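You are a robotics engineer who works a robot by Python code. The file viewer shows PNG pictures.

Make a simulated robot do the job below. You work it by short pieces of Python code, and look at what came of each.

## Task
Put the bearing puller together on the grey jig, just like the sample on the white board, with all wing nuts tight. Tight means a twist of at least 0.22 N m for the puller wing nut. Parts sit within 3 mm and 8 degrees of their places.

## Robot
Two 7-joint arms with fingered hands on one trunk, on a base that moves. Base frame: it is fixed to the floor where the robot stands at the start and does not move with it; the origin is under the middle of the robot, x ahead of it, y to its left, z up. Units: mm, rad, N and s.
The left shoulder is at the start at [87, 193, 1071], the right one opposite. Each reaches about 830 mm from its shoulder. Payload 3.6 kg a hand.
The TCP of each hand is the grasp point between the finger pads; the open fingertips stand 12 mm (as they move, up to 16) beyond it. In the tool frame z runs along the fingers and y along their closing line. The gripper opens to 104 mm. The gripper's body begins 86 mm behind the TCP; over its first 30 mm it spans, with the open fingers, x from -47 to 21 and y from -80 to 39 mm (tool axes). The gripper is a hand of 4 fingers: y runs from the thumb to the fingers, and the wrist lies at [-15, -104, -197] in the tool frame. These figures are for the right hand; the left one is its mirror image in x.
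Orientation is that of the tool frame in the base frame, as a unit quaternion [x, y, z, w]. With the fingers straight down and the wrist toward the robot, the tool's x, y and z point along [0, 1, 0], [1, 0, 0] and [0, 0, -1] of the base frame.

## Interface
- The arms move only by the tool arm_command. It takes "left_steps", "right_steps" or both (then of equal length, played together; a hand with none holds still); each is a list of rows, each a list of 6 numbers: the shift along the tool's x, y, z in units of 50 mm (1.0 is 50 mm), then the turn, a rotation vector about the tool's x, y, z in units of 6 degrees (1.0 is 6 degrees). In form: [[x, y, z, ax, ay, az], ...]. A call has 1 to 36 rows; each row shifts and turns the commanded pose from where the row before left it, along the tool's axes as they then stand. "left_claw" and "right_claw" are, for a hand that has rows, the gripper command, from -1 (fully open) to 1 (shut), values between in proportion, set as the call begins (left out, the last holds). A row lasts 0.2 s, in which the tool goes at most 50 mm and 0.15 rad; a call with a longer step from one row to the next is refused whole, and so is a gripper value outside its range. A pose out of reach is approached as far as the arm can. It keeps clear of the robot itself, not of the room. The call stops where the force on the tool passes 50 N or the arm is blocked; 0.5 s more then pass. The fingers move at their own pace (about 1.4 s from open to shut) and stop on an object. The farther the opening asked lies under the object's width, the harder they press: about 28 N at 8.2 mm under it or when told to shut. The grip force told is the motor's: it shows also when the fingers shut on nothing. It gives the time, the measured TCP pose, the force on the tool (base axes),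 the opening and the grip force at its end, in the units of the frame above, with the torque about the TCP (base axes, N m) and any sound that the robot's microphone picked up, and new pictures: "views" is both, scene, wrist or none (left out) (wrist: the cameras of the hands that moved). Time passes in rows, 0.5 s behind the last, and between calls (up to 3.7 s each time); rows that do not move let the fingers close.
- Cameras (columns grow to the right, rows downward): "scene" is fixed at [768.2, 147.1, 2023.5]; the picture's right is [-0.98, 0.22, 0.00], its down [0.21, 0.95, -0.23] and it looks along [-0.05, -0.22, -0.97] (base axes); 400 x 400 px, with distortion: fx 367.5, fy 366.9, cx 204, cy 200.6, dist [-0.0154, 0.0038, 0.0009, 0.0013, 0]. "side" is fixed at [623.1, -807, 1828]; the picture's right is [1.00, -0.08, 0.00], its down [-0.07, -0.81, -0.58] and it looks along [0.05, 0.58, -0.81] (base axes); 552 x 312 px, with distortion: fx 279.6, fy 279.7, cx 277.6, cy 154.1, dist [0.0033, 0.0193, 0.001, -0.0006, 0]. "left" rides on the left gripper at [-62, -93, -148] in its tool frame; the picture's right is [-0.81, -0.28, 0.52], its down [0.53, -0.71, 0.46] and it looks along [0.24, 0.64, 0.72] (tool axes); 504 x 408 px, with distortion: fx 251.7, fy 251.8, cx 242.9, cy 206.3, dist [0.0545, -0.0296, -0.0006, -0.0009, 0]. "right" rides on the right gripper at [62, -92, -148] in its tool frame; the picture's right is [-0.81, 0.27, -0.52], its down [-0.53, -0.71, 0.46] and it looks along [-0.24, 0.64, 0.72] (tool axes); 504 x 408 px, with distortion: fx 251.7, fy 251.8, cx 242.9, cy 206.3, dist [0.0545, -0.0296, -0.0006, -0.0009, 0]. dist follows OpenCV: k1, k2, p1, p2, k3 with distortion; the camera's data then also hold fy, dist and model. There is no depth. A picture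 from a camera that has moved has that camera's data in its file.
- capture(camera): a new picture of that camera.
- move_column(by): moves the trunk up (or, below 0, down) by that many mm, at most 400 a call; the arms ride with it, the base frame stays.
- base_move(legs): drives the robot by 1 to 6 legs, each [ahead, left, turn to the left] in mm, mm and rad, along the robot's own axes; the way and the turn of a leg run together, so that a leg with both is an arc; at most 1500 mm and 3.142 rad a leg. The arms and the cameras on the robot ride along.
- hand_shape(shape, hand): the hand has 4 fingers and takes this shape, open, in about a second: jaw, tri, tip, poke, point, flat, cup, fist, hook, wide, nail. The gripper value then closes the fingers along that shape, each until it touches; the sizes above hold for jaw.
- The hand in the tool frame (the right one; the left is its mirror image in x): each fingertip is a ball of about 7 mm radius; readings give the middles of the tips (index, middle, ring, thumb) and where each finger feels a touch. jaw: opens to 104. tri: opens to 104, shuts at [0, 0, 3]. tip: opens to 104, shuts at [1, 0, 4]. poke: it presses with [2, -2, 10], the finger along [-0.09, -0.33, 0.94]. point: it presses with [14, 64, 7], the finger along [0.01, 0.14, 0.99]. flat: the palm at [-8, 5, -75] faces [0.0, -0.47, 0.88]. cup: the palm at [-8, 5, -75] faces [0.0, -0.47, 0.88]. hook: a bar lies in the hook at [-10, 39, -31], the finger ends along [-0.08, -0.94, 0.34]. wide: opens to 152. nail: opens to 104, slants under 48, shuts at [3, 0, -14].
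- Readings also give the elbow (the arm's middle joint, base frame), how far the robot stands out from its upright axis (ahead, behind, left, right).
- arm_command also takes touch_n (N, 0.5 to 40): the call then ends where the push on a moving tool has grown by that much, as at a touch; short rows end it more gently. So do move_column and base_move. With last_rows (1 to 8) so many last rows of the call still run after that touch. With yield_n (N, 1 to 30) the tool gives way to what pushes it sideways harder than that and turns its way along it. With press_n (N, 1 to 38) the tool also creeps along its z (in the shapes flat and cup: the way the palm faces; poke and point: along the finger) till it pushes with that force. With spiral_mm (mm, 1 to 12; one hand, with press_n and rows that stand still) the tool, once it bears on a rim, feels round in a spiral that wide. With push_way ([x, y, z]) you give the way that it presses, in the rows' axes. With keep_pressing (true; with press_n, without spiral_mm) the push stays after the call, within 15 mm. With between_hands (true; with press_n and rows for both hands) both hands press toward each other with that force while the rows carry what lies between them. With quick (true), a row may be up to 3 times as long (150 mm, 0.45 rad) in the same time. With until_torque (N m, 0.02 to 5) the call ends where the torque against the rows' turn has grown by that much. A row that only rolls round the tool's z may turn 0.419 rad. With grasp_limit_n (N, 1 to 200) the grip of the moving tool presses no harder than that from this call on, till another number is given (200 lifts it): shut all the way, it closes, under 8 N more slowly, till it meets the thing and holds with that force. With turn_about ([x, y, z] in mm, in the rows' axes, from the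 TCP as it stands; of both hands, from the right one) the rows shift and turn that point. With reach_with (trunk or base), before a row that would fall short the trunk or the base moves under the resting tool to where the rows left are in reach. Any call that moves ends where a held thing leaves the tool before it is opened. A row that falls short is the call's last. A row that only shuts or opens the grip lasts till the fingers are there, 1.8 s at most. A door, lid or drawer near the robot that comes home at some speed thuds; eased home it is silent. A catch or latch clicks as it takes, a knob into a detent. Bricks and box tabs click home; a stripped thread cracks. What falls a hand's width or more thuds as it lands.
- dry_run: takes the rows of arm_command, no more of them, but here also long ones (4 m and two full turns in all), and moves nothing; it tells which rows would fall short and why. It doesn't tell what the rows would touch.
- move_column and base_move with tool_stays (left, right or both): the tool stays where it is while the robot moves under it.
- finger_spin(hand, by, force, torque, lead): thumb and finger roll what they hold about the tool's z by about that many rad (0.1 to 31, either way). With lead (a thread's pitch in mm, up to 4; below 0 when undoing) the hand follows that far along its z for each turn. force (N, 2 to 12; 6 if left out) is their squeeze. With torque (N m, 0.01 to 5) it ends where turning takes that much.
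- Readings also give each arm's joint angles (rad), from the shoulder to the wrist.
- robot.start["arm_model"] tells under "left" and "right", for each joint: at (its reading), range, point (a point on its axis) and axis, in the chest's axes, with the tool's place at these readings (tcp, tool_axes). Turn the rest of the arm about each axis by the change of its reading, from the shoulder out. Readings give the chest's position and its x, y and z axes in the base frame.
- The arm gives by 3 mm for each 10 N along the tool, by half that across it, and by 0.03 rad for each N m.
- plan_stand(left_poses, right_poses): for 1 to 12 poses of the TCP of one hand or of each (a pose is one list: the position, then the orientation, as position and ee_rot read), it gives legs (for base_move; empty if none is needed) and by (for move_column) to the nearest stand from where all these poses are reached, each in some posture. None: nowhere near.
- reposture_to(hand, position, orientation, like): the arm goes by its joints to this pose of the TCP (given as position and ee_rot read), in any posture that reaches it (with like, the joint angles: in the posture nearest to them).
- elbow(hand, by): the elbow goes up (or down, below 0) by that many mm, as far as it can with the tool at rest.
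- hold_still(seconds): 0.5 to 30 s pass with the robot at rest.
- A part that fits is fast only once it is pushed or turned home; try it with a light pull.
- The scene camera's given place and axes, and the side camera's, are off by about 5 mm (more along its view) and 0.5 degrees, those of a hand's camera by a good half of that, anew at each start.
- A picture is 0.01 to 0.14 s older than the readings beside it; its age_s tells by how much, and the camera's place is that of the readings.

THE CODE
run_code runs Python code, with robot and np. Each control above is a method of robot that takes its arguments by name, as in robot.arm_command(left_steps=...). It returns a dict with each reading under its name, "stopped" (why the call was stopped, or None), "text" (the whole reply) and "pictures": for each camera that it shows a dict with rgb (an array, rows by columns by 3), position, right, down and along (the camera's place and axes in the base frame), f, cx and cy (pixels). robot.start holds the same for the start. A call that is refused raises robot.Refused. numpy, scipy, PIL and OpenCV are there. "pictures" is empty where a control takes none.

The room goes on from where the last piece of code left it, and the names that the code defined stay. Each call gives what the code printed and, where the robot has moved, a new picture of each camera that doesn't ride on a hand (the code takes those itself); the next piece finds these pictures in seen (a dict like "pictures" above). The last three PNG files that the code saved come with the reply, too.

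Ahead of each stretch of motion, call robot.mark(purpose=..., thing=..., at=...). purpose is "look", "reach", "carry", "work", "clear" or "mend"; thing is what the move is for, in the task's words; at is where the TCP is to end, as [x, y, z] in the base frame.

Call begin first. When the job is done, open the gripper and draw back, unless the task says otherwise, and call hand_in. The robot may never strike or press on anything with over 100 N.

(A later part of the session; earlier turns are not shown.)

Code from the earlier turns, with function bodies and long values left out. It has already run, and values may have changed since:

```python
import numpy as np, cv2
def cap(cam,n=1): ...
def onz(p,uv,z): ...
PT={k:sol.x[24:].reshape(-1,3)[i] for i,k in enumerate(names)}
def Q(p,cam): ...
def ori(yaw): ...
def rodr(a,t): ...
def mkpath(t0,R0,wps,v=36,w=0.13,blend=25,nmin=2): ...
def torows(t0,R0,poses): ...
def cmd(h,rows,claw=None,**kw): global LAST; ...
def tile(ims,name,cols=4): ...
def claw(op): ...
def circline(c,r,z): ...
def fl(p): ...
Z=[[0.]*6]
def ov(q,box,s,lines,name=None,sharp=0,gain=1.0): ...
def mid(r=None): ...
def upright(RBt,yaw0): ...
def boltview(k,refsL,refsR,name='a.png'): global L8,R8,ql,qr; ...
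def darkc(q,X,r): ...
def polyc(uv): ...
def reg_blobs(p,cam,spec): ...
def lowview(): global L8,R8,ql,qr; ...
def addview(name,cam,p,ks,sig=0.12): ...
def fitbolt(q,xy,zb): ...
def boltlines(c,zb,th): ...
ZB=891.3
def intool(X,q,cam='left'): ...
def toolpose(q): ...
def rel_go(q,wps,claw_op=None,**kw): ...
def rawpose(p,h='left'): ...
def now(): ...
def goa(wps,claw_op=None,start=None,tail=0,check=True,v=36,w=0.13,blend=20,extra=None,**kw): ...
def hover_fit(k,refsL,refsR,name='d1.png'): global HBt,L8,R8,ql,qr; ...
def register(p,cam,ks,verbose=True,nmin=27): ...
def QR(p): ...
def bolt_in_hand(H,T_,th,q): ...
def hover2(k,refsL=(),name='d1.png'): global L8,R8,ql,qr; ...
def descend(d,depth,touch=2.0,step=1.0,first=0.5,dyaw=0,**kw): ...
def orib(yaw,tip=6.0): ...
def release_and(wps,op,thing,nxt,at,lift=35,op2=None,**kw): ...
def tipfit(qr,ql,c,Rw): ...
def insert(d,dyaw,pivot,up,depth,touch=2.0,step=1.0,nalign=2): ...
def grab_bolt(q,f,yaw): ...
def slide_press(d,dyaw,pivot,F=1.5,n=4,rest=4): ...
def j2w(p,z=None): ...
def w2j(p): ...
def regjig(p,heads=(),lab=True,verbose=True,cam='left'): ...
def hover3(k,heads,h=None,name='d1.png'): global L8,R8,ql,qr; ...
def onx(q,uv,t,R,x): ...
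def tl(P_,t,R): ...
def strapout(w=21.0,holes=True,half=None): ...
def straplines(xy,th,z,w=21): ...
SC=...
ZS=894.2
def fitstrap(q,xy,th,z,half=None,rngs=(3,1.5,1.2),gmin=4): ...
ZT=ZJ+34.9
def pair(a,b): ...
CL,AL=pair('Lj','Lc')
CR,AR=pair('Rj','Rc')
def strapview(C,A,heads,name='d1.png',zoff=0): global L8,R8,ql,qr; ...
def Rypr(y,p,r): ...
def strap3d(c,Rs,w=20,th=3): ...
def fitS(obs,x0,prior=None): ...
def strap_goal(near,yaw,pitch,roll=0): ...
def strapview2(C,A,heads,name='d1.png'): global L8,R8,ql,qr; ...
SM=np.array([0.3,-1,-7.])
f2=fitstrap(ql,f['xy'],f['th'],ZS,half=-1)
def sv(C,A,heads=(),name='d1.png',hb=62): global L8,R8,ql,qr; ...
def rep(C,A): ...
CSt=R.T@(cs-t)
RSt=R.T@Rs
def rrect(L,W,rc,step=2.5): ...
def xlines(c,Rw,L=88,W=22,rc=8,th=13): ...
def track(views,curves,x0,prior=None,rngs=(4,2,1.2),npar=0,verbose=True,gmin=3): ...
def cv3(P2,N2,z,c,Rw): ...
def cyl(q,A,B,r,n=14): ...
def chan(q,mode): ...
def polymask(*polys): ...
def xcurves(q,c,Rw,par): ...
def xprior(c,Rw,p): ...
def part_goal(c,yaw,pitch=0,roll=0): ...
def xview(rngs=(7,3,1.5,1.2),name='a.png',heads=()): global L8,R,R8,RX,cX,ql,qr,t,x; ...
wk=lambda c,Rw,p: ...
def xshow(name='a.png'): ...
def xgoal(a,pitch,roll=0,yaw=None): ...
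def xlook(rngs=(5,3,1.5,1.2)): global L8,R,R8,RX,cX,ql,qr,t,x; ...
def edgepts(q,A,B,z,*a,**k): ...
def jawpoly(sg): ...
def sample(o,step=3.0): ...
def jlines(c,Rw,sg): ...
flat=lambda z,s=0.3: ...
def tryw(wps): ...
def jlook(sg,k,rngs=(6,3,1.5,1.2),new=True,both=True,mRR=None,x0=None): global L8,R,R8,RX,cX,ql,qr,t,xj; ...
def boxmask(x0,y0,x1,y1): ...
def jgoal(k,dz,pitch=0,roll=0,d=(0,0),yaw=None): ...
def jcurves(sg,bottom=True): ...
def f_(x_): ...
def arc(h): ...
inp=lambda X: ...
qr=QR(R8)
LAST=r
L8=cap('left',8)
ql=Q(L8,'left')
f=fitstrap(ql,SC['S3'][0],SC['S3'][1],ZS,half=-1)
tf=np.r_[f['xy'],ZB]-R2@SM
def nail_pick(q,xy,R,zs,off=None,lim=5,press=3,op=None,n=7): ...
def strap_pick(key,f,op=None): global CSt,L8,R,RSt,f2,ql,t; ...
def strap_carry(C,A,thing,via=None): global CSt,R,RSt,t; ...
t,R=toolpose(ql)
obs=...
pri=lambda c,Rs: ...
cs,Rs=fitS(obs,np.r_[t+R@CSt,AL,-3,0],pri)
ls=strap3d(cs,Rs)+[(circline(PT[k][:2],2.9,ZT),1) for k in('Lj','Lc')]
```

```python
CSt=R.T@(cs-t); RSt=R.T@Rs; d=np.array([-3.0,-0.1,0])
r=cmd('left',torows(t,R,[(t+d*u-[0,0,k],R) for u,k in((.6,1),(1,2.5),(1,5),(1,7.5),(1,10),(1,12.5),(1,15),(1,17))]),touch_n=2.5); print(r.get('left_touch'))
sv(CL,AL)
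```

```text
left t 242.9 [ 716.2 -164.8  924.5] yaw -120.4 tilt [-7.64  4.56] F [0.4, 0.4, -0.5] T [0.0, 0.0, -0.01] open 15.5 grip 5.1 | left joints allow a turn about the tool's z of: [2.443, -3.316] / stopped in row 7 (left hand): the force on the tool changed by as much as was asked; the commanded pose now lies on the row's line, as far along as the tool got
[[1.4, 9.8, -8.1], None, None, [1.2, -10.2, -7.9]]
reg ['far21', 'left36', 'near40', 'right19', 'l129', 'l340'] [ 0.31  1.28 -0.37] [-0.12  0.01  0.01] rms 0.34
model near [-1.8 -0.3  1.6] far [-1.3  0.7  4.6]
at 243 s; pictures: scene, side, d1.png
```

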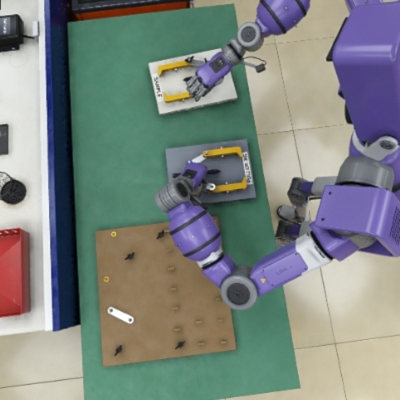

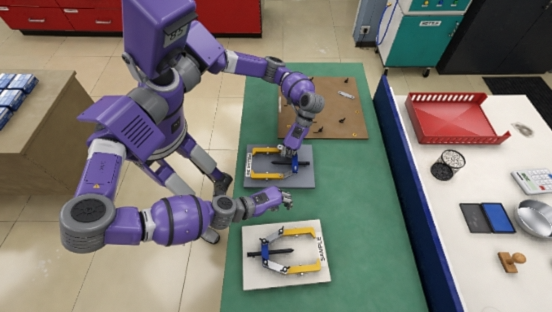

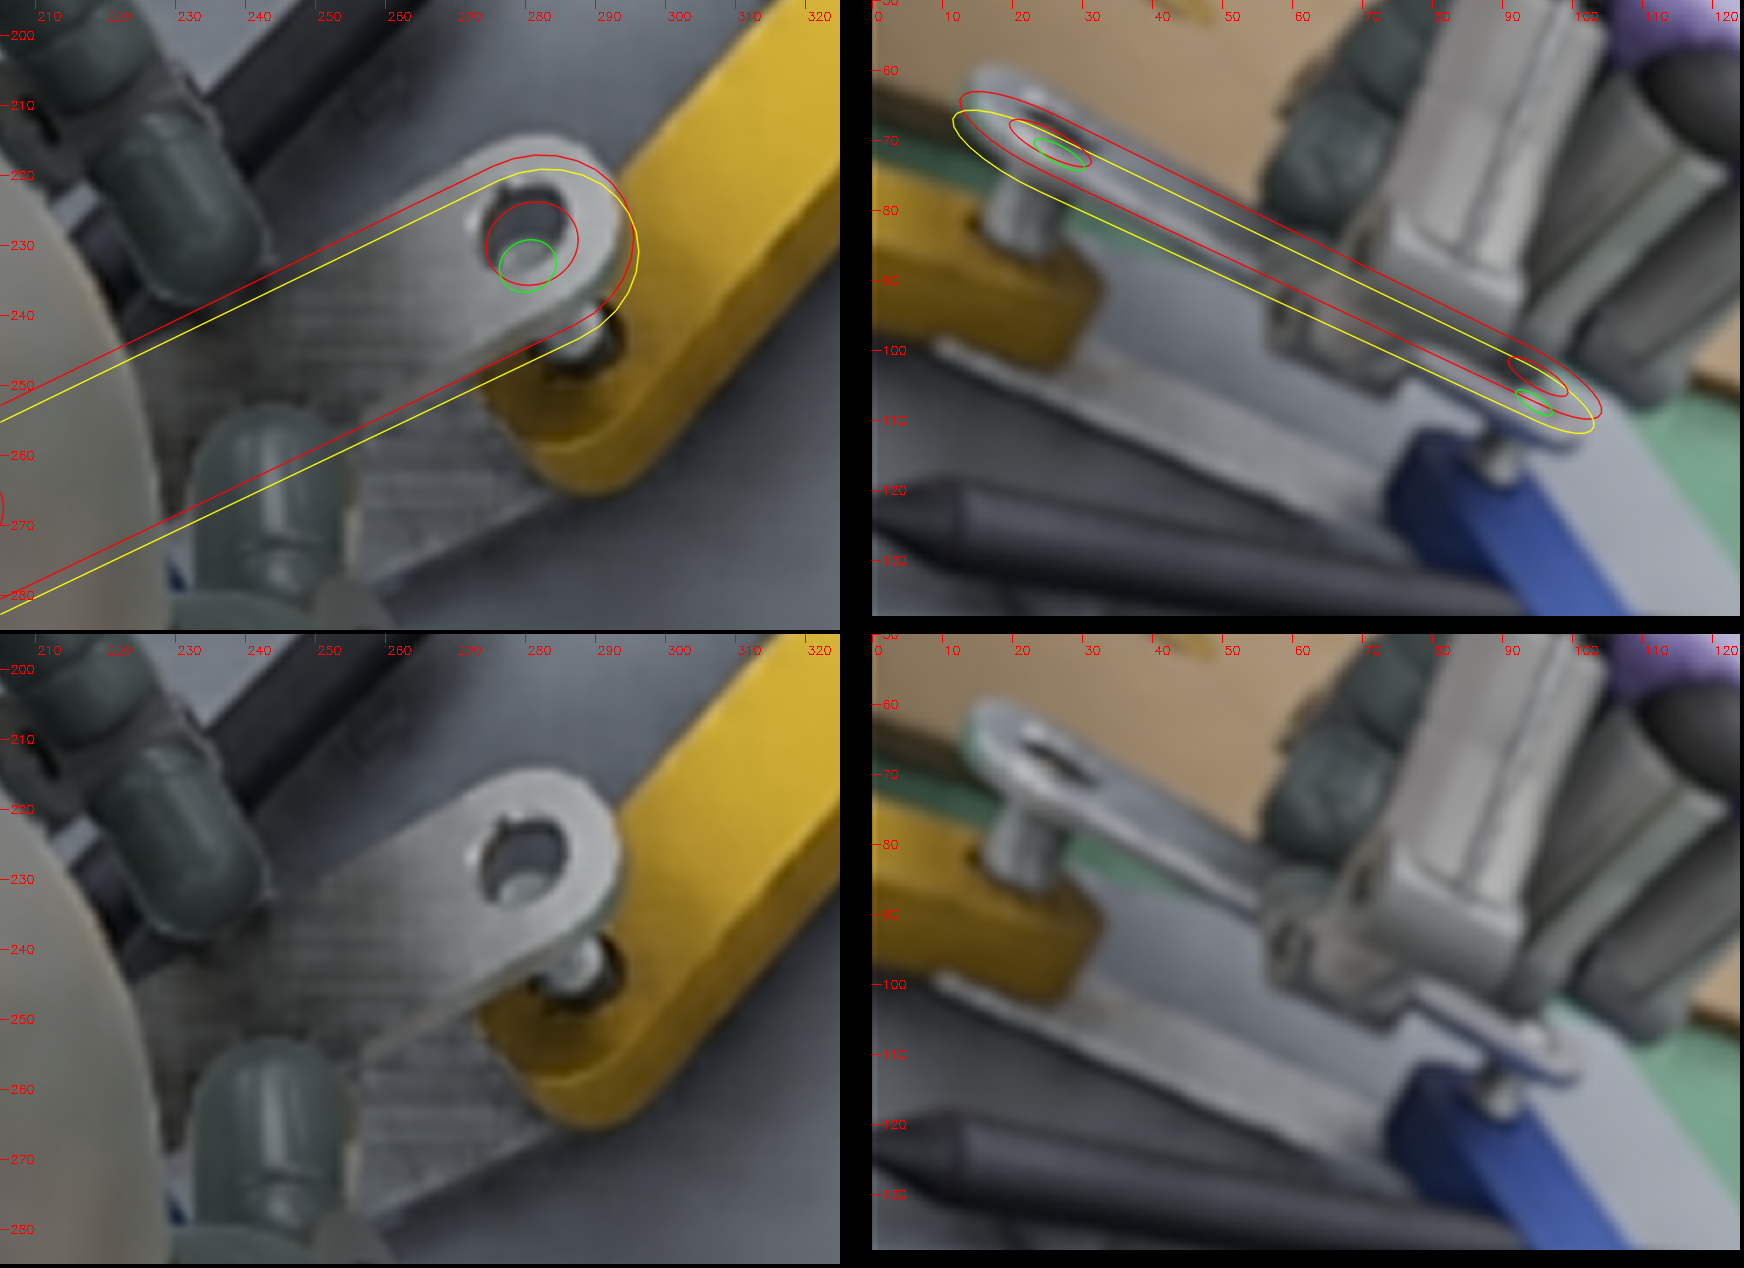

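```python
t,R=toolpose(ql)
obs=[('pt',ql,(-32,0,0),(279.7,227.4),0.4),('pt',qr,(-32,0,0),(27+1.1,67.9),0.5),('pt',qr,(32,0,0),(93.5+.7,106.5),1.2),
('ln',ql,(-32,-10,0),(32,-10,0),(250,229.7),0.4),('ln',ql,(-32,-10,0),(32,-10,0),(270,218.0),0.4),('ln',ql,(-32,10,0),(32,10,0),(270,247.2),0.6),
('arc',ql,np.array([-32,0,0.]),10,(293.3,225),0.3),('arc',ql,np.array([-32,0,0.]),10,(282,214.2),0.3),
('ln',qr,(-32,-10,-3),(32,-10,-3),(45+1,85.3),0.7),('ln',qr,(-32,-10,-3),(32,-10,-3),(85+.7,108.3),0.7)]
pri=lambda c,Rs:list((R.T@(c-t)-[-0.3,-0.1,-9.3])/[1.0,0.6,1.0])+[(R.T@Rs)[2,1]/0.05]
cs,Rs=fitS(obs,np.r_[t+R@CSt,AL,2,0],pri); rep(CL,AL)
R8=cap('right',24); qr=QR(R8)
ls=strap3d(cs,Rs)+[(circline(PT[k][:2],2.9,ZT),1) for k in('Lj','Lc')]
tile([ov(ql,(260,208,305,258),14,ls,gain=1.2,sharp=.3),ov(qr,(5,50,110,125),10,ls,sharp=.7,gain=1.0),ov(ql,(260,208,305,258),14,[],gain=1.3,sharp=.5),ov(qr,(5,50,110,125),10,[],sharp=1,gain=1.0)],'a.png',2)
```

```text
cost 2.8 x [ 718.5 -163.8  935.5  -29.5    3.8   -1.7] sd [0.3 0.3 0.4 0.9 0.9 1.9]
near [-1.5 -0.5  5.3] far [-1.1  0.5  1. ] in tool [-0.1 -0.  -9.5]
at 243 s; pictures: none, as the robot has not moved
```

```python
tile([ov(ql,(255,208,310,258),13,ls,gain=1.2,sharp=.3),ov(qr,(5,50,110,125),8.7,ls,sharp=.7,gain=1.0),ov(ql,(255,208,310,258),13,[],gain=1.3,sharp=.5),ov(qr,(5,50,110,125),8.7,[],sharp=1,gain=1.0)],'a.png',2)
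```

```text
at 243 s; pictures: a.png
```

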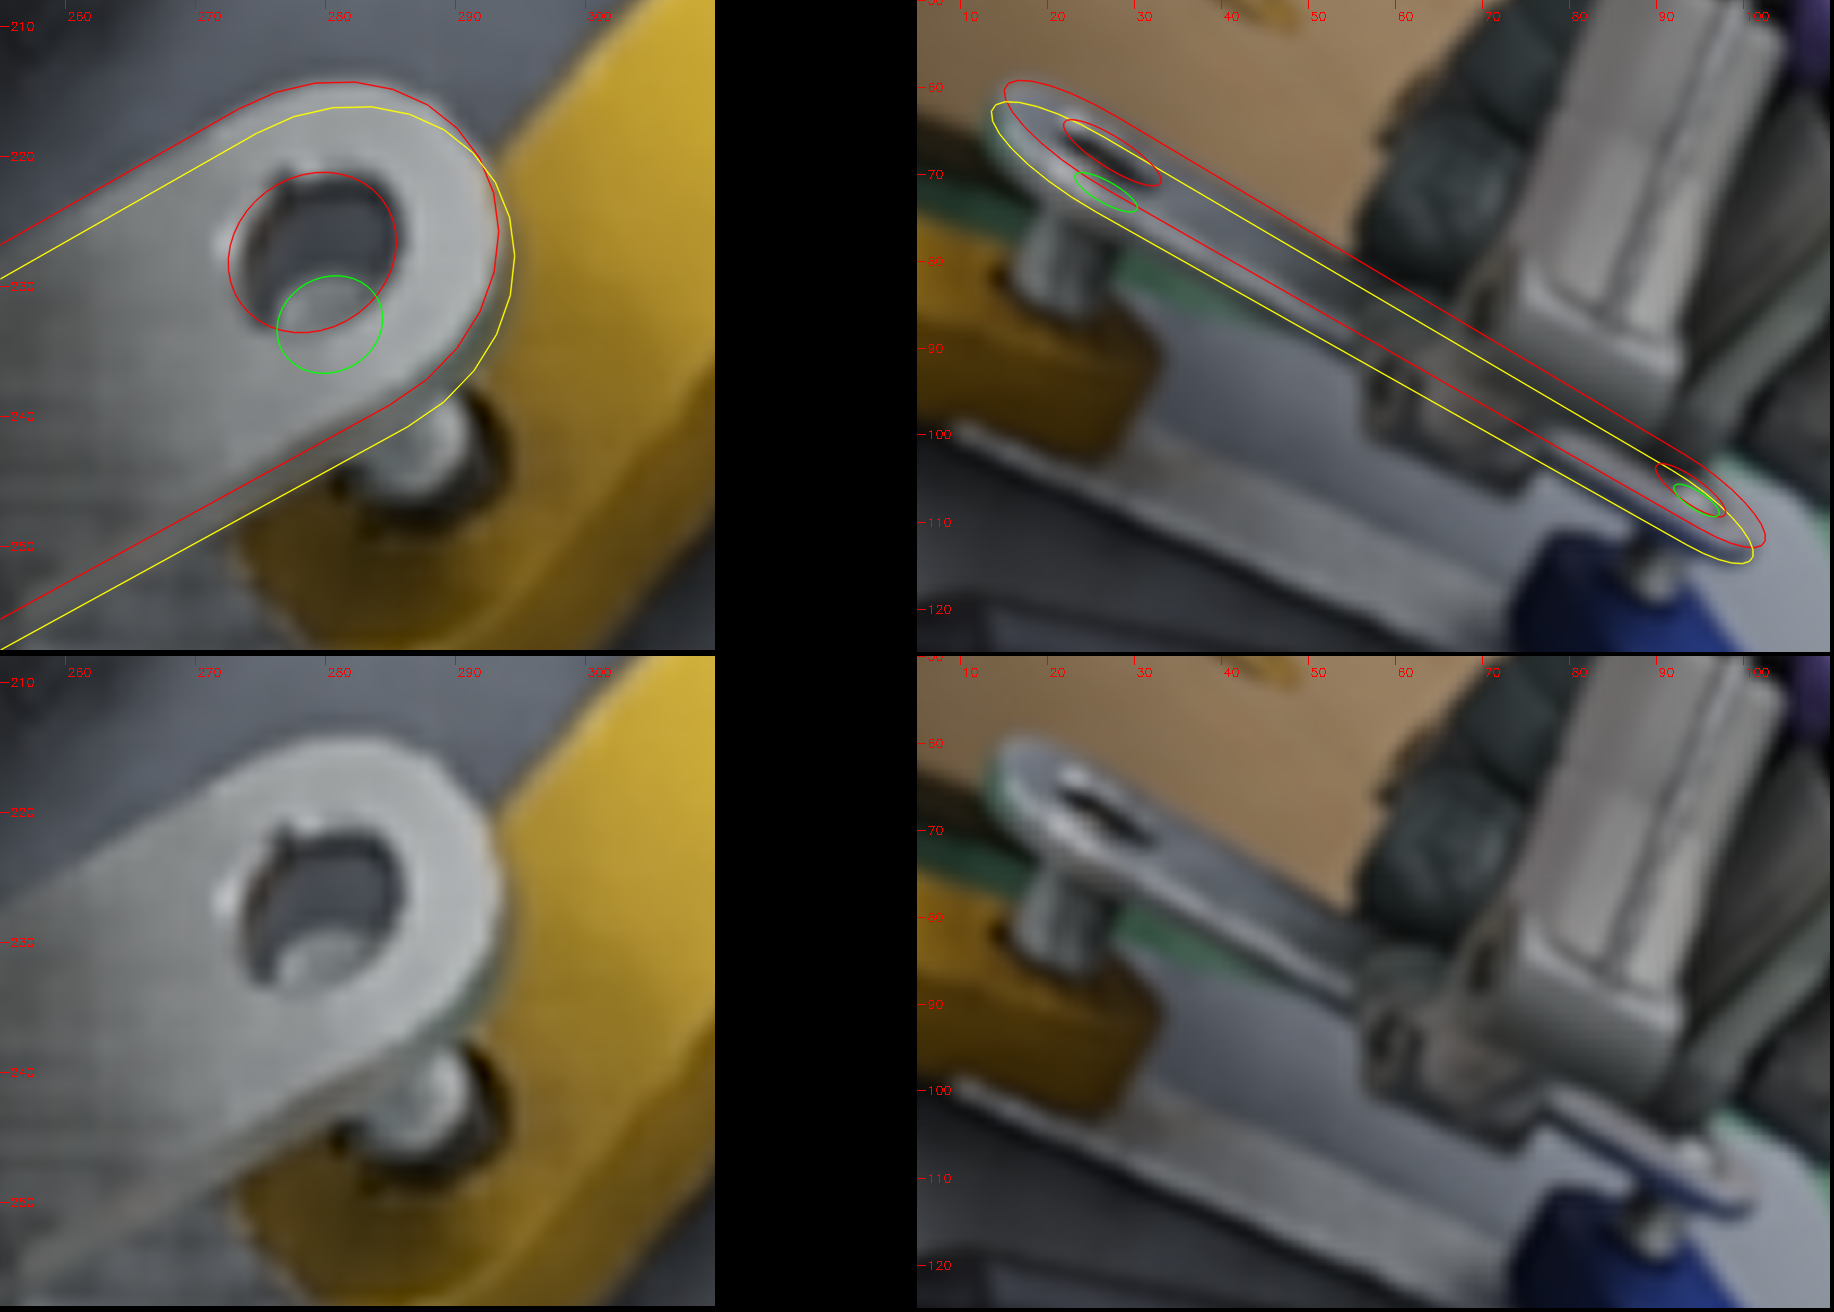

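```python
CSt=R.T@(cs-t); RSt=R.T@Rs; d=np.array([1.3,0.4,0])
r=cmd('left',torows(t,R,[(t+d*u-[0,0,k],R) for u,k in((.8,0),(1,0.5),(1,2),(1,4),(1,6),(1,8),(1,10),(1,11.5))]),touch_n=2.5); print(r.get('left_touch'))
sv(CL,AL)
```

```text
left t 244.7 [ 716.9 -162.7  914.7] yaw -120.4 tilt [-7.64  4.56] F [0.5, -0.5, -0.6] T [-0.02, 0.0, -0.02] open 14.8 grip 5.0 | left joints allow a turn about the tool's z of: [2.443, -3.316]
[[1.0, 8.7, -7.8], None, None, [2.9, -11.4, -6.9]]
reg ['far18', 'left36', 'near40', 'right19', 'l128', 'l340'] [-0.49 -0.31 -0.03] [-0.11  0.17  0.06] rms 0.33
model near [-1.4  1.1 -5.1] far [-1.   2.  -9.4]
at 245 s; pictures: scene, side, d1.png
```

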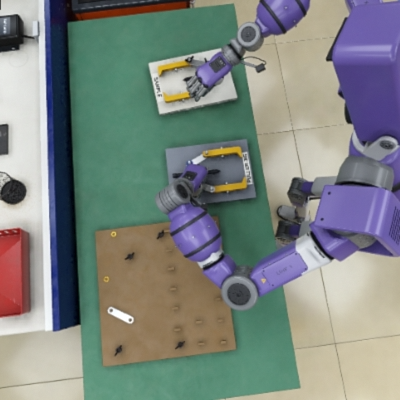

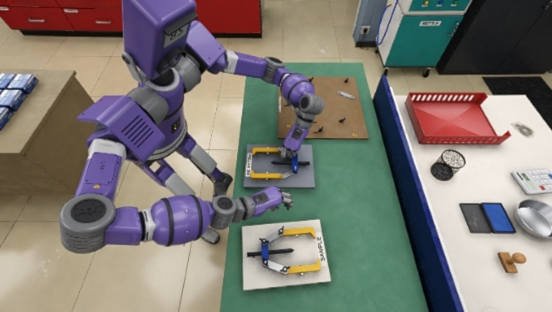

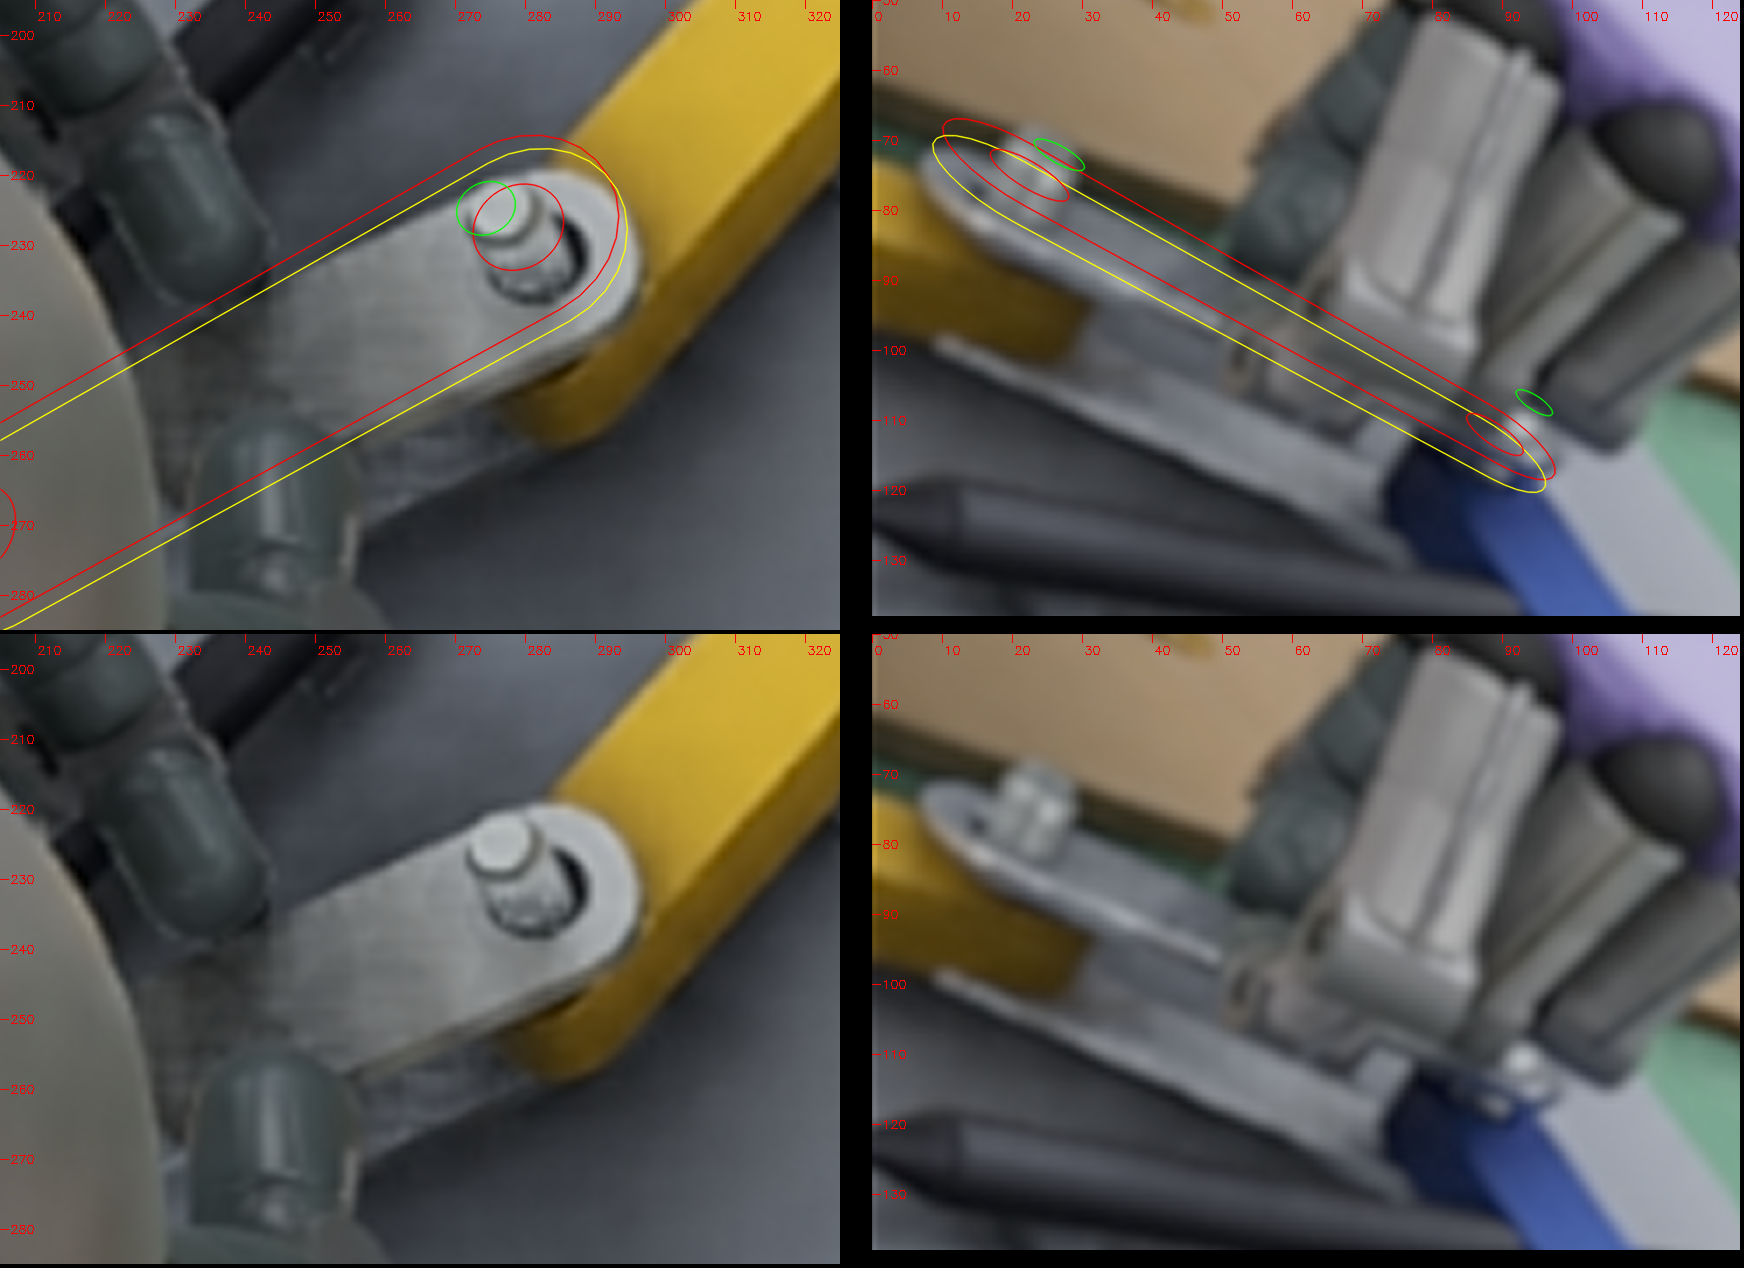

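```python
t,R=now(); robot.mark(purpose='clear',thing='upper left strap',at=fl(t+[0,0,35]))
r=cmd('left',torows(t,R,[(t+[0.7,-1.0,-1.5],R)]),claw=claw(26))
R8=cap('right',12); qr=QR(R8); L8=cap('left',6); ql=regjig(L8,())
ls=straplines(np.array(CL[:2]),AL,917.4,20)
tile([ov(ql,(205,195,325,285),7,ls,gain=1.2,sharp=.3),ov(qr,(0,50,124,138),7,ls,sharp=.7,gain=1.3)],'b.png',2)
t,R=now(); R2=ori(SC['S4'][1]-90); p2=np.r_[SC['S4'][0],ZB+14]-R2@SM
robot.mark(purpose='reach',thing='upper right strap',at=fl(p2-[0,0,14]))
r=goa([(t+[0,0,36],R),(np.array([900,20,955.]),ori(-35)),(np.r_[p2[:2],935],R2),(p2,R2)],v=44,w=0.145,blend=22)
L8=cap('left',8); ql=Q(L8,'left'); f=fitstrap(ql,SC['S4'][0],SC['S4'][1]-180,ZS,half=1); print(f)
ov(ql,(165,170,345,320),6,straplines(f['xy'],f['th'],ZS,20),'a.png',gain=1.1); print(toolpose(ql))
```

```text
left t 245.4 [ 717.8 -163.9  911.4] yaw -120.4 tilt [-7.64  4.56] F [-0.6, 0.1, -0.1] T [-0.05, 0.02, 0.01] open 17.8 grip 0.0 | left joints allow a turn about the tool's z of: [2.443, -3.316]
reg ['far18', 'left36', 'near40', 'right18', 'l129', 'l340'] [ 0.38 -0.41  0.39] [-0.08  0.11  0.01] rms 0.34
left t 250.8 [1038.   166.8  898.1] yaw 52.9 tilt [ 0.18 -0.18] F [-0.9, -0.4, -0.5] T [-0.01, 0.01, 0.01] open 26.1 grip 0.1 | left joints allow a turn about the tool's z of: [1.745, -0.349]
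{'xy': array([1040.45560427,  166.35350993]), 'th': np.float64(-38.09724460776395), 'dr': np.float64(0.0), 'rms': 0.16599777422143938, 'n': 45}
(array([1040.69089077,  166.11718207,  899.04643587]), array([[-7.97752310e-01,  6.02975988e-01,  3.34804747e-03],
       [ 6.02977421e-01,  7.97757965e-01, -6.77077023e-04],
       [-3.07919272e-03,  1.47865727e-03, -9.99994166e-01]]))
at 251 s; pictures: scene, side, b.png, a.png
```

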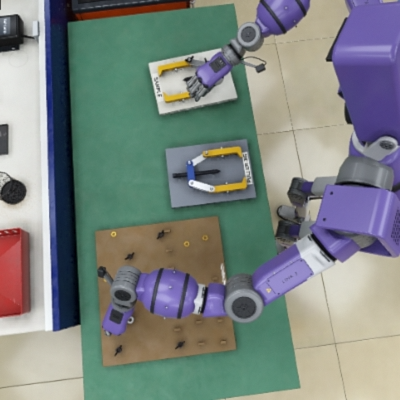

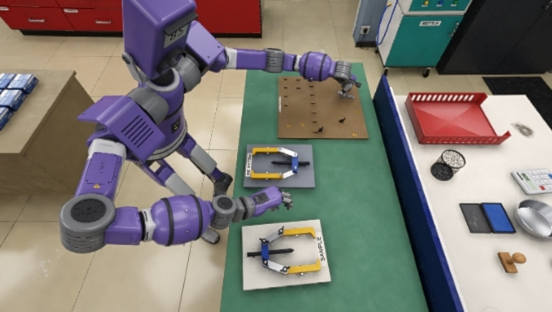

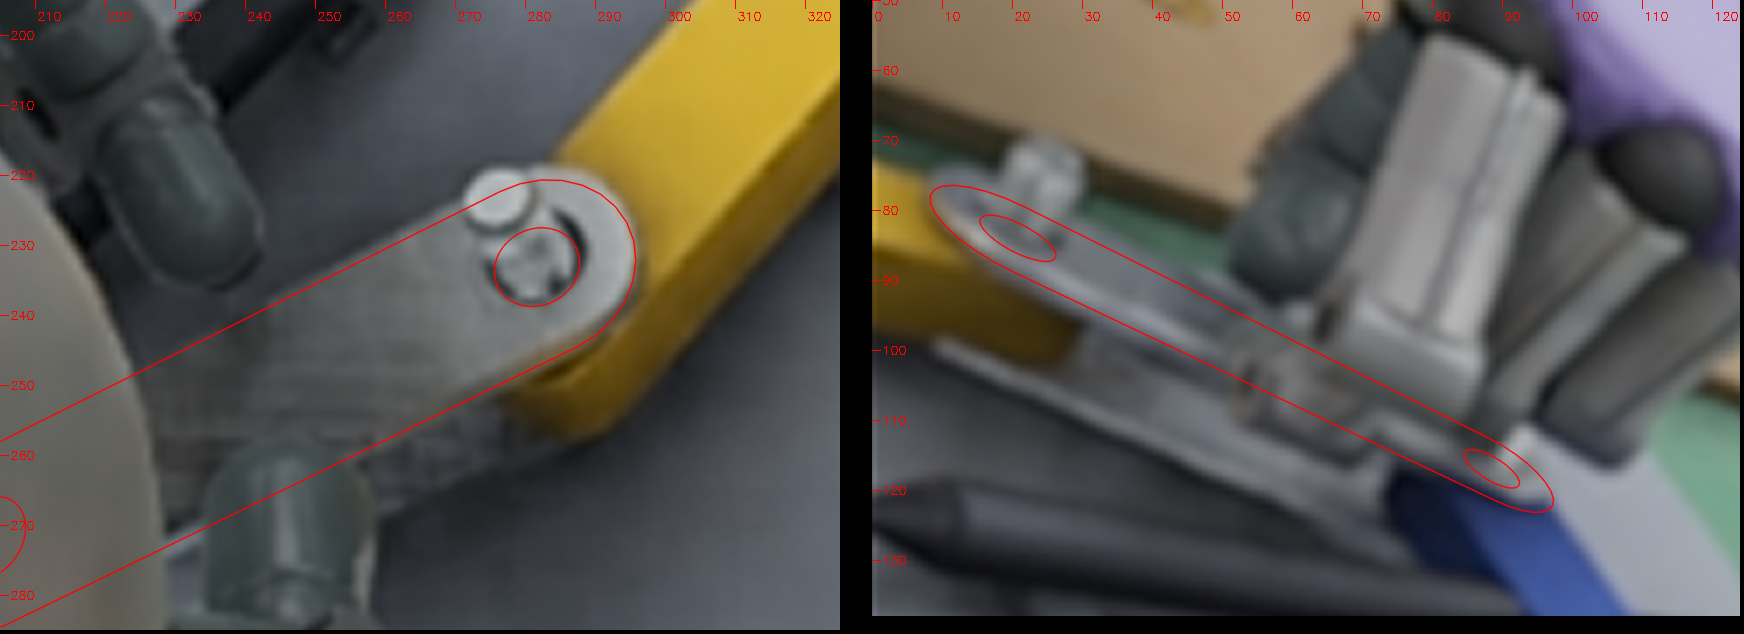

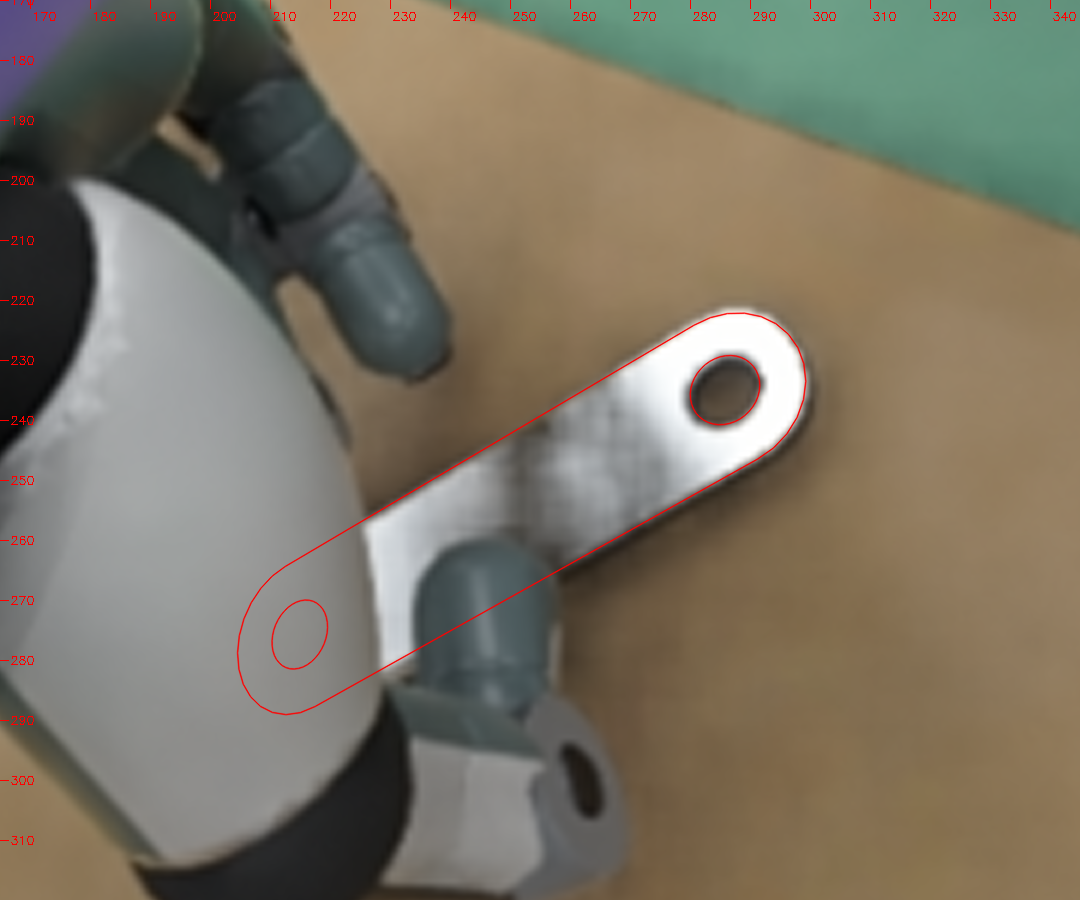

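```python
f=dict(f); f['th']+=180
R8=cap('right',12); qr=QR(R8); ov(qr,(0,50,150,200),6,straplines(np.array(CL[:2]),AL,917.4,20),'b.png',sharp=.7,gain=1.2)
strap_pick('S4',f)
assert LAST['left_opening']>13
nearR=strap_carry(CR,AR,'upper right strap')
sv(CR,AR,hb=70)
```

```text
left t 251.9 [1038.8  165.9  885.4] yaw 52.4 tilt [ 0.22 -0.07] F [-0.2, 0.2, -0.1] T [0.0, 0.0, -0.02] open 26.1 grip 0.1 | left joints allow a turn about the tool's z of: [1.571, -0.349]
left t 253.4 [1039.2  165.9  881.8] yaw 52.3 tilt [0.29 0.14] F [-0.2, 0.6, 4.5] T [0.03, -0.05, 0.0] open 26.4 grip 0.1 | left joints allow a turn about the tool's z of: [1.571, -0.349]
[-0.32, 0.6, 2.08] [[-1.9, 19.9, -14.0], [9.8, -3.4, -47.0], [24.8, -7.3, -56.1], [-2.4, -21.4, -15.3]] tips over surface [5.7 6.9]
left t 254.5 [1038.8  165.8  881.9] yaw 52.4 tilt [ 0.11 -0.04] F [-0.7, 0.5, 2.5] T [0.05, -0.04, -0.01] open 16.9 grip 4.8 | left joints allow a turn about the tool's z of: [1.571, -0.349]
[0.56, 0.74, 2.92] [[-2.5, 14.9, -13.6], [8.7, -3.0, -50.8], [25.1, -7.1, -57.7], [-2.5, -16.0, -15.2]]
[[-1.5, 10.9, -9.4], None, None, [0.2, -10.7, -9.2]]
{'xy': array([1040.13104774,  165.69543648]), 'th': np.float64(142.40801225870746), 'dr': np.float64(0.0), 'rms': 0.2258877223228169, 'n': 44}
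centre in tool [  0.7  -0.2 -11.2] [1040.80363579  165.40623959  882.97415331]
[ 709.69084716 -257.2615013   937.94016198]
20 every row is in reach
left fingertips at the last pose, as now bent (base frame): [[713.0, -271.0, 951.0], [724.0, -247.0, 984.0], [739.0, -239.0, 990.0], [703.0, -242.0, 952.0]]
left t 259.1 [ 706.5 -255.8  935.2] yaw -70.4 tilt [-8.84 -3.15] F [0.0, 0.5, -0.2] T [0.0, 0.03, -0.03] open 14.3 grip 4.7 | left joints allow a turn about the tool's z of: [3.142, -2.618]
[[1.7, 9.4, -7.6], None, None, [0.9, -9.4, -6.2]]
reg ['far23', 'right31', 'l19', 'l45'] [ 0.35  0.15 -0.22] [-0.03  0.05  0.02] rms 0.38
model near [-1.8  1.8 10.1] far [-1.9  1.9 13.2]
at 259 s; pictures: scene, side, b.png, a.png, d1.png
```

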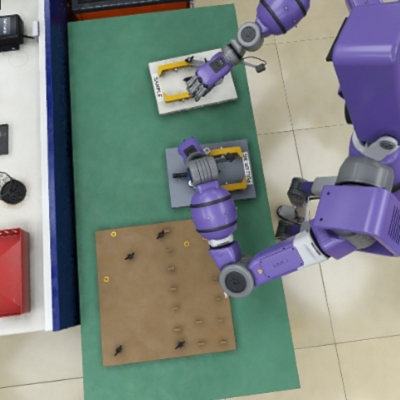

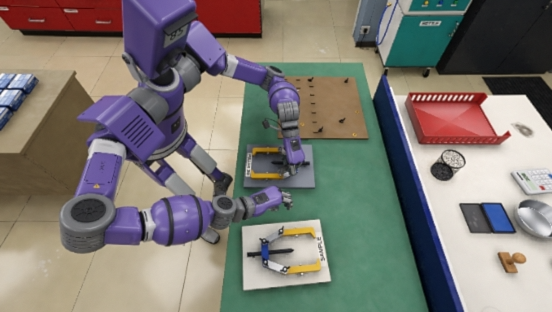

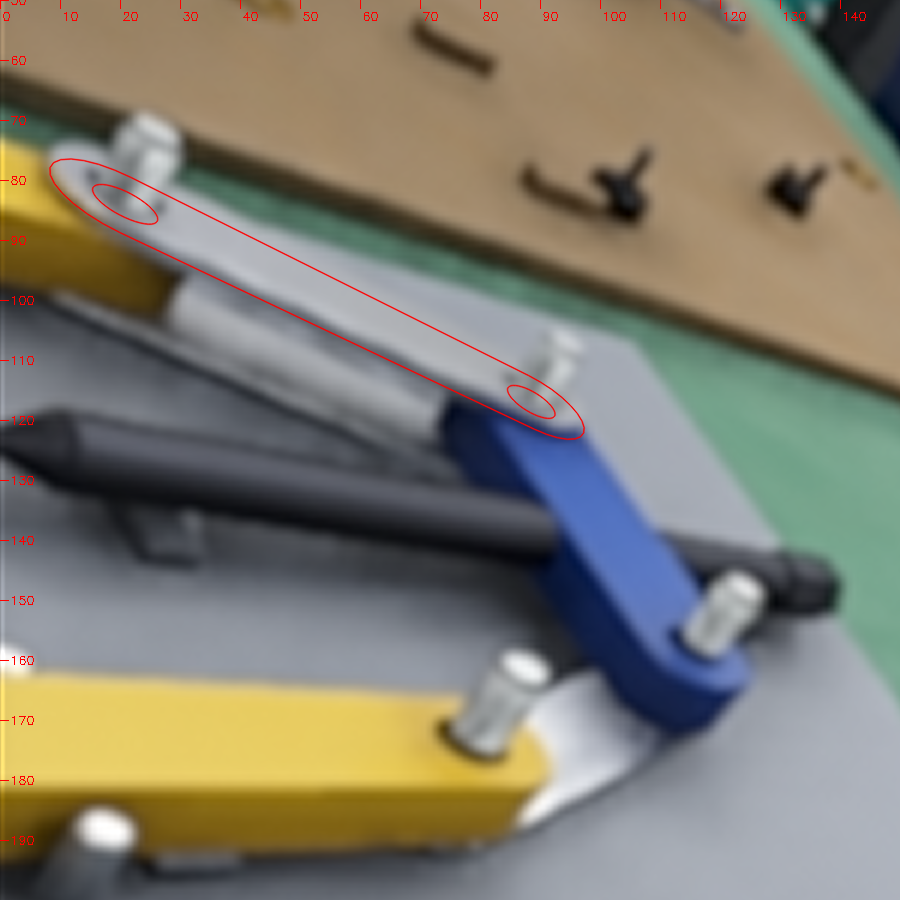

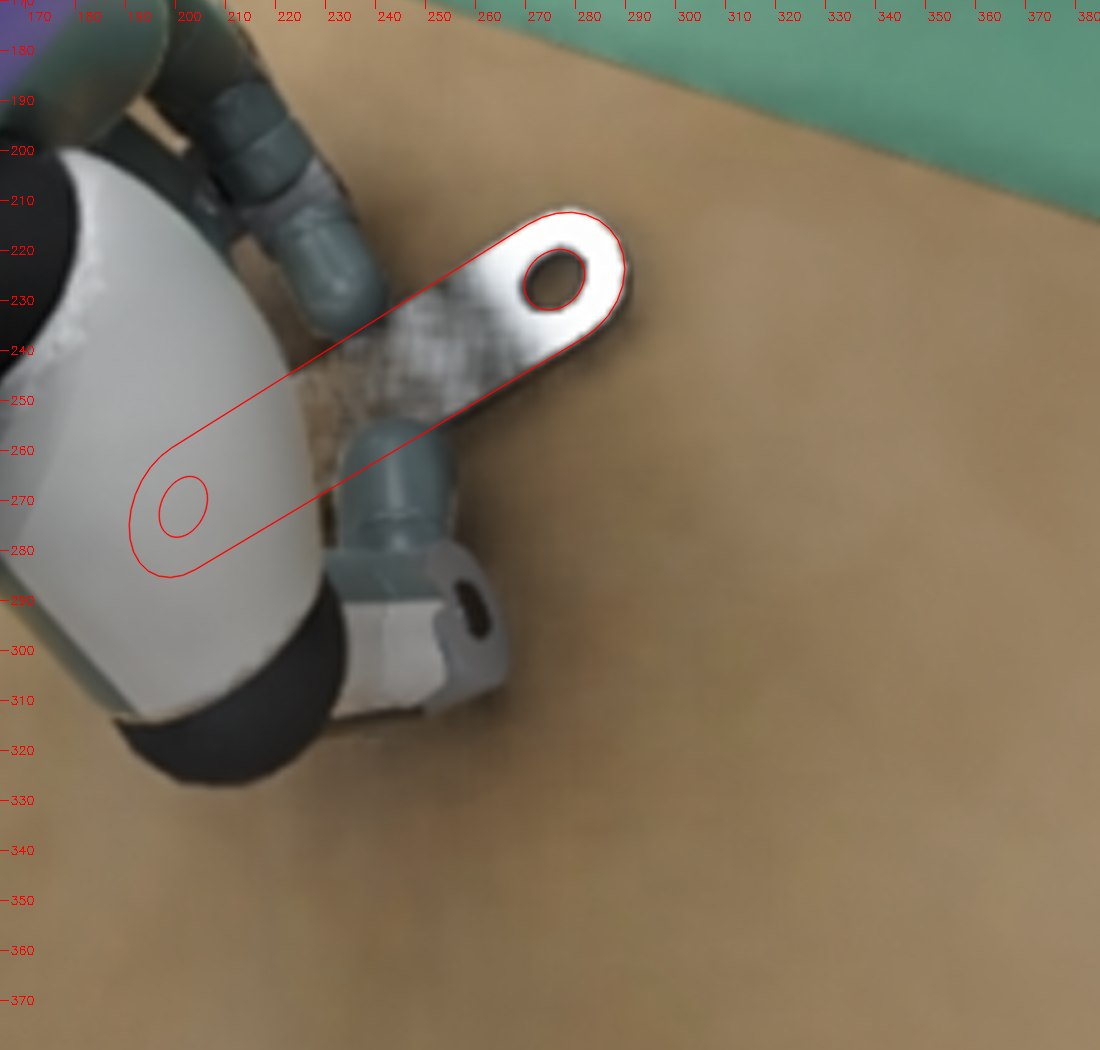

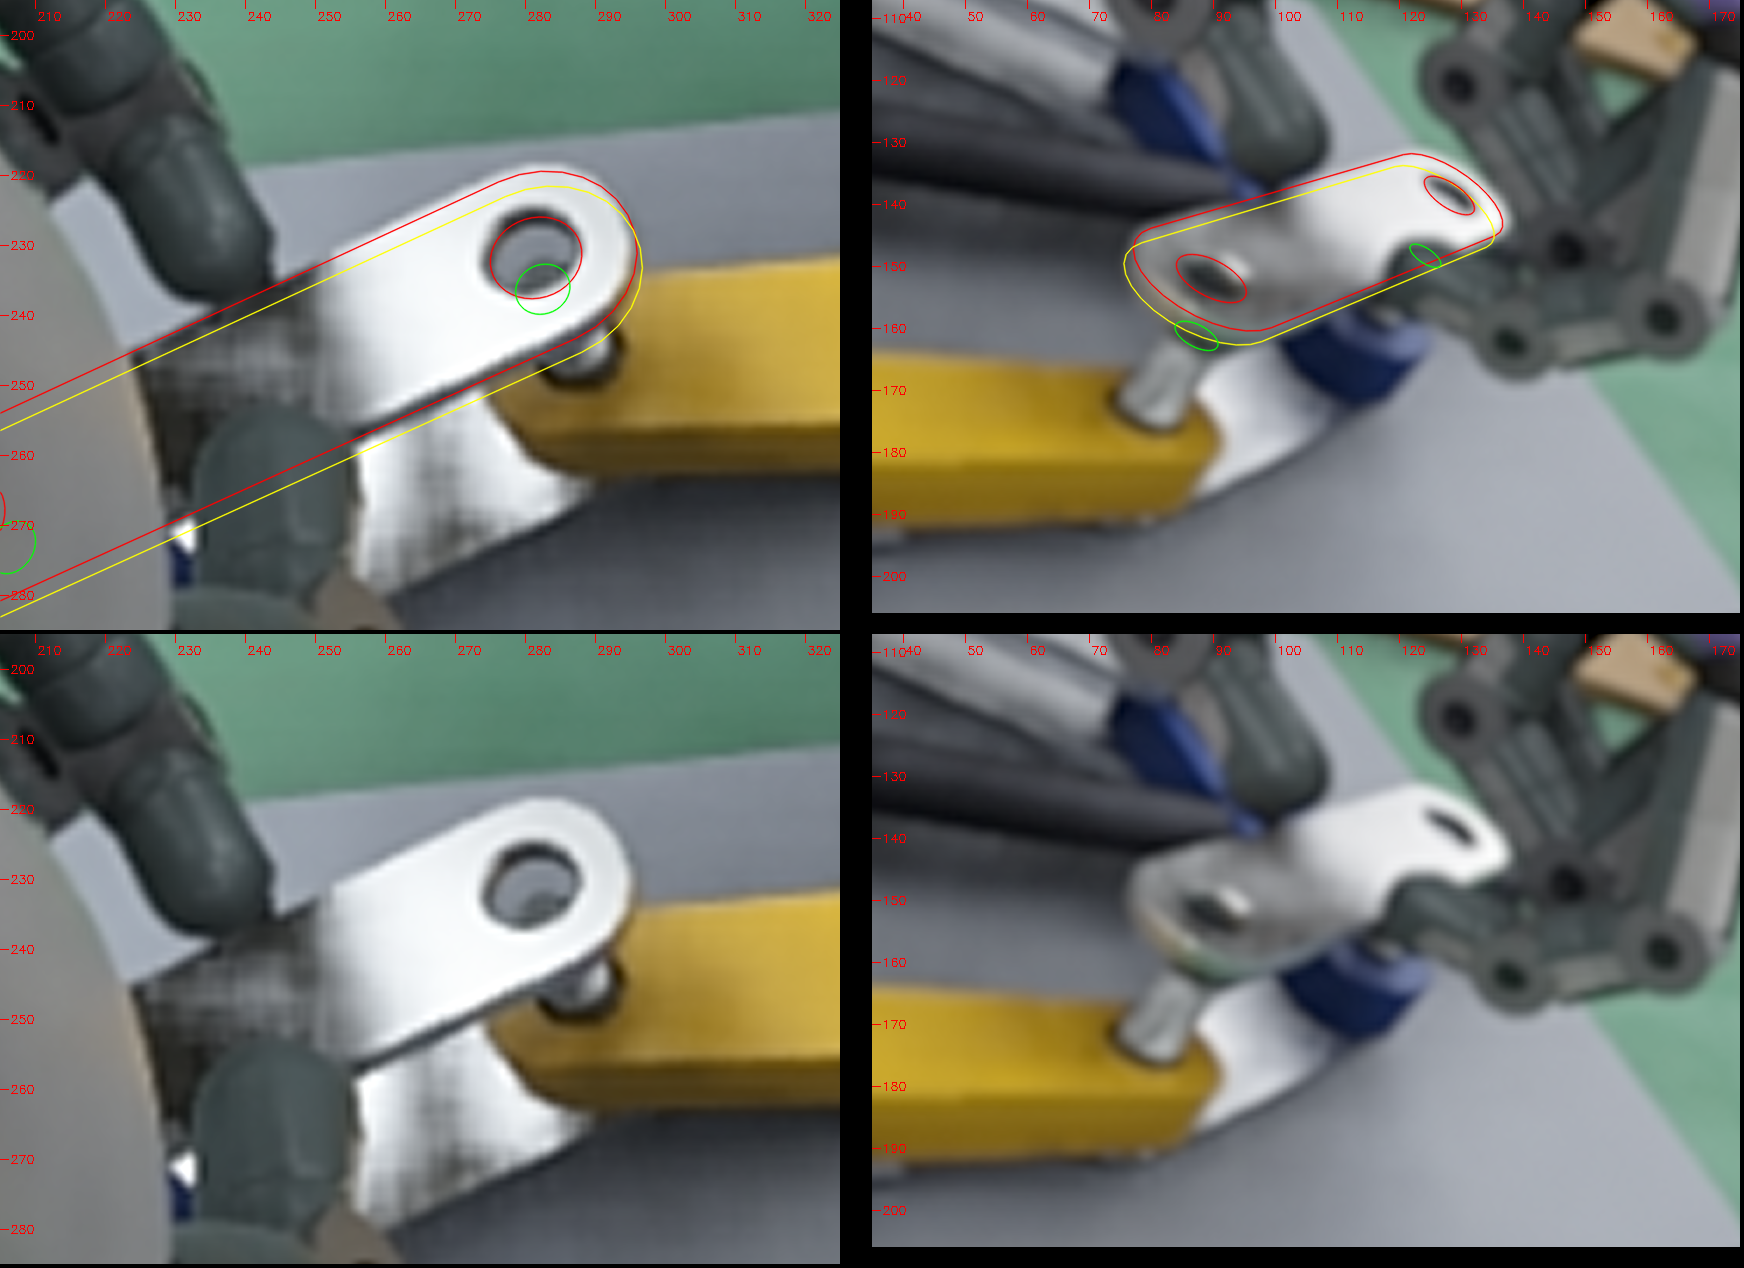

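```python
t,R=toolpose(ql)
obs=[('pt',ql,(-32,0,0),(280.9,230.6),0.4),('pt',qr,(-32,0,0),(90,151.7),0.5),('pt',qr,(32,0,0),(128.3,138.3),0.5),
('ln',ql,(-32,-10,0),(32,-10,0),(255,229.8),0.4),('ln',ql,(-32,-10,0),(32,-10,0),(270,222.2),0.4),('ln',ql,(-32,10,0),(32,10,0),(270,249.5),0.5),
('arc',ql,np.array([-32,0,0.]),10,(295.2,230),0.3),('arc',ql,np.array([-32,0,0.]),10,(283,218.3),0.3),
('ln',qr,(-32,10,0),(32,10,0),(110,134.5),0.6),('ln',qr,(-32,10,0),(32,10,0),(82,142),0.6)]
pri=lambda c,Rs:list((R.T@(c-t)-[0.5,-0.2,-8.5])/[1.2,0.6,1.0])+[(R.T@Rs)[2,1]/0.05]
cs,Rs=fitS(obs,np.r_[t+R@CSt,AR,-3,0],pri); rep(CR,AR)
for k,u in(('Rj',(87.5,161.3)),('Rc',(123.3,147.3))): print(k,(onz(qr,np.array([u]),ZT)[0]-PT[k])[:2].round(1))
CSt=R.T@(cs-t); RSt=R.T@Rs
Rz=rodr([0,0,1],np.radians(AR))[:2,:2]
en=(cs+Rs@[-32,0,-3])[:2]-PT['Rj'][:2]; ef=(cs+Rs@[32,0,-3])[:2]-PT['Rc'][:2]-[0,0.6]; d=-np.r_[(en+ef)/2,0]; print(en,ef,d)
hn=(cs+Rs@[-32,0,-3])[2]-ZT
r=cmd('left',torows(t,R,[(t+d*u-[0,0,k],R) for u,k in((.6,1),(1,2.5),(1,hn-2.5))]))
sv(CR,AR,hb=70)
```

```text
cost 2.3 x [ 709.1 -254.8  944.7   19.9   -2.2    1.3] sd [0.2 0.2 0.3 0.5 0.7 1.7]
near [-1.7  1.4 11.2] far [-1.9  1.8 13.6] in tool [-0.  -0.2 -8.9]
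Rj [ 0.  -0.3]
Rc [-0.3  1.3]
[-1.63993808  1.47123792] [-1.81876416  1.34629923] [ 1.72935112 -1.40876858 -0.        ]
left t 260.1 [ 710.3 -257.9  930. ] yaw -70.4 tilt [-8.84 -3.15] F [1.3, -0.4, -0.1] T [0.02, -0.01, 0.02] open 14.3 grip 4.8 | left joints allow a turn about the tool's z of: [3.142, -2.618]
reg ['far22', 'right33'] [-0.25  0.1  -0.04] [ 0.01 -0.06 -0.13] rms 0.43
model near [ 0.7 -0.7  7.1] far [ 0.4 -0.1  9.5]
at 260 s; pictures: scene, side, d1.png
```

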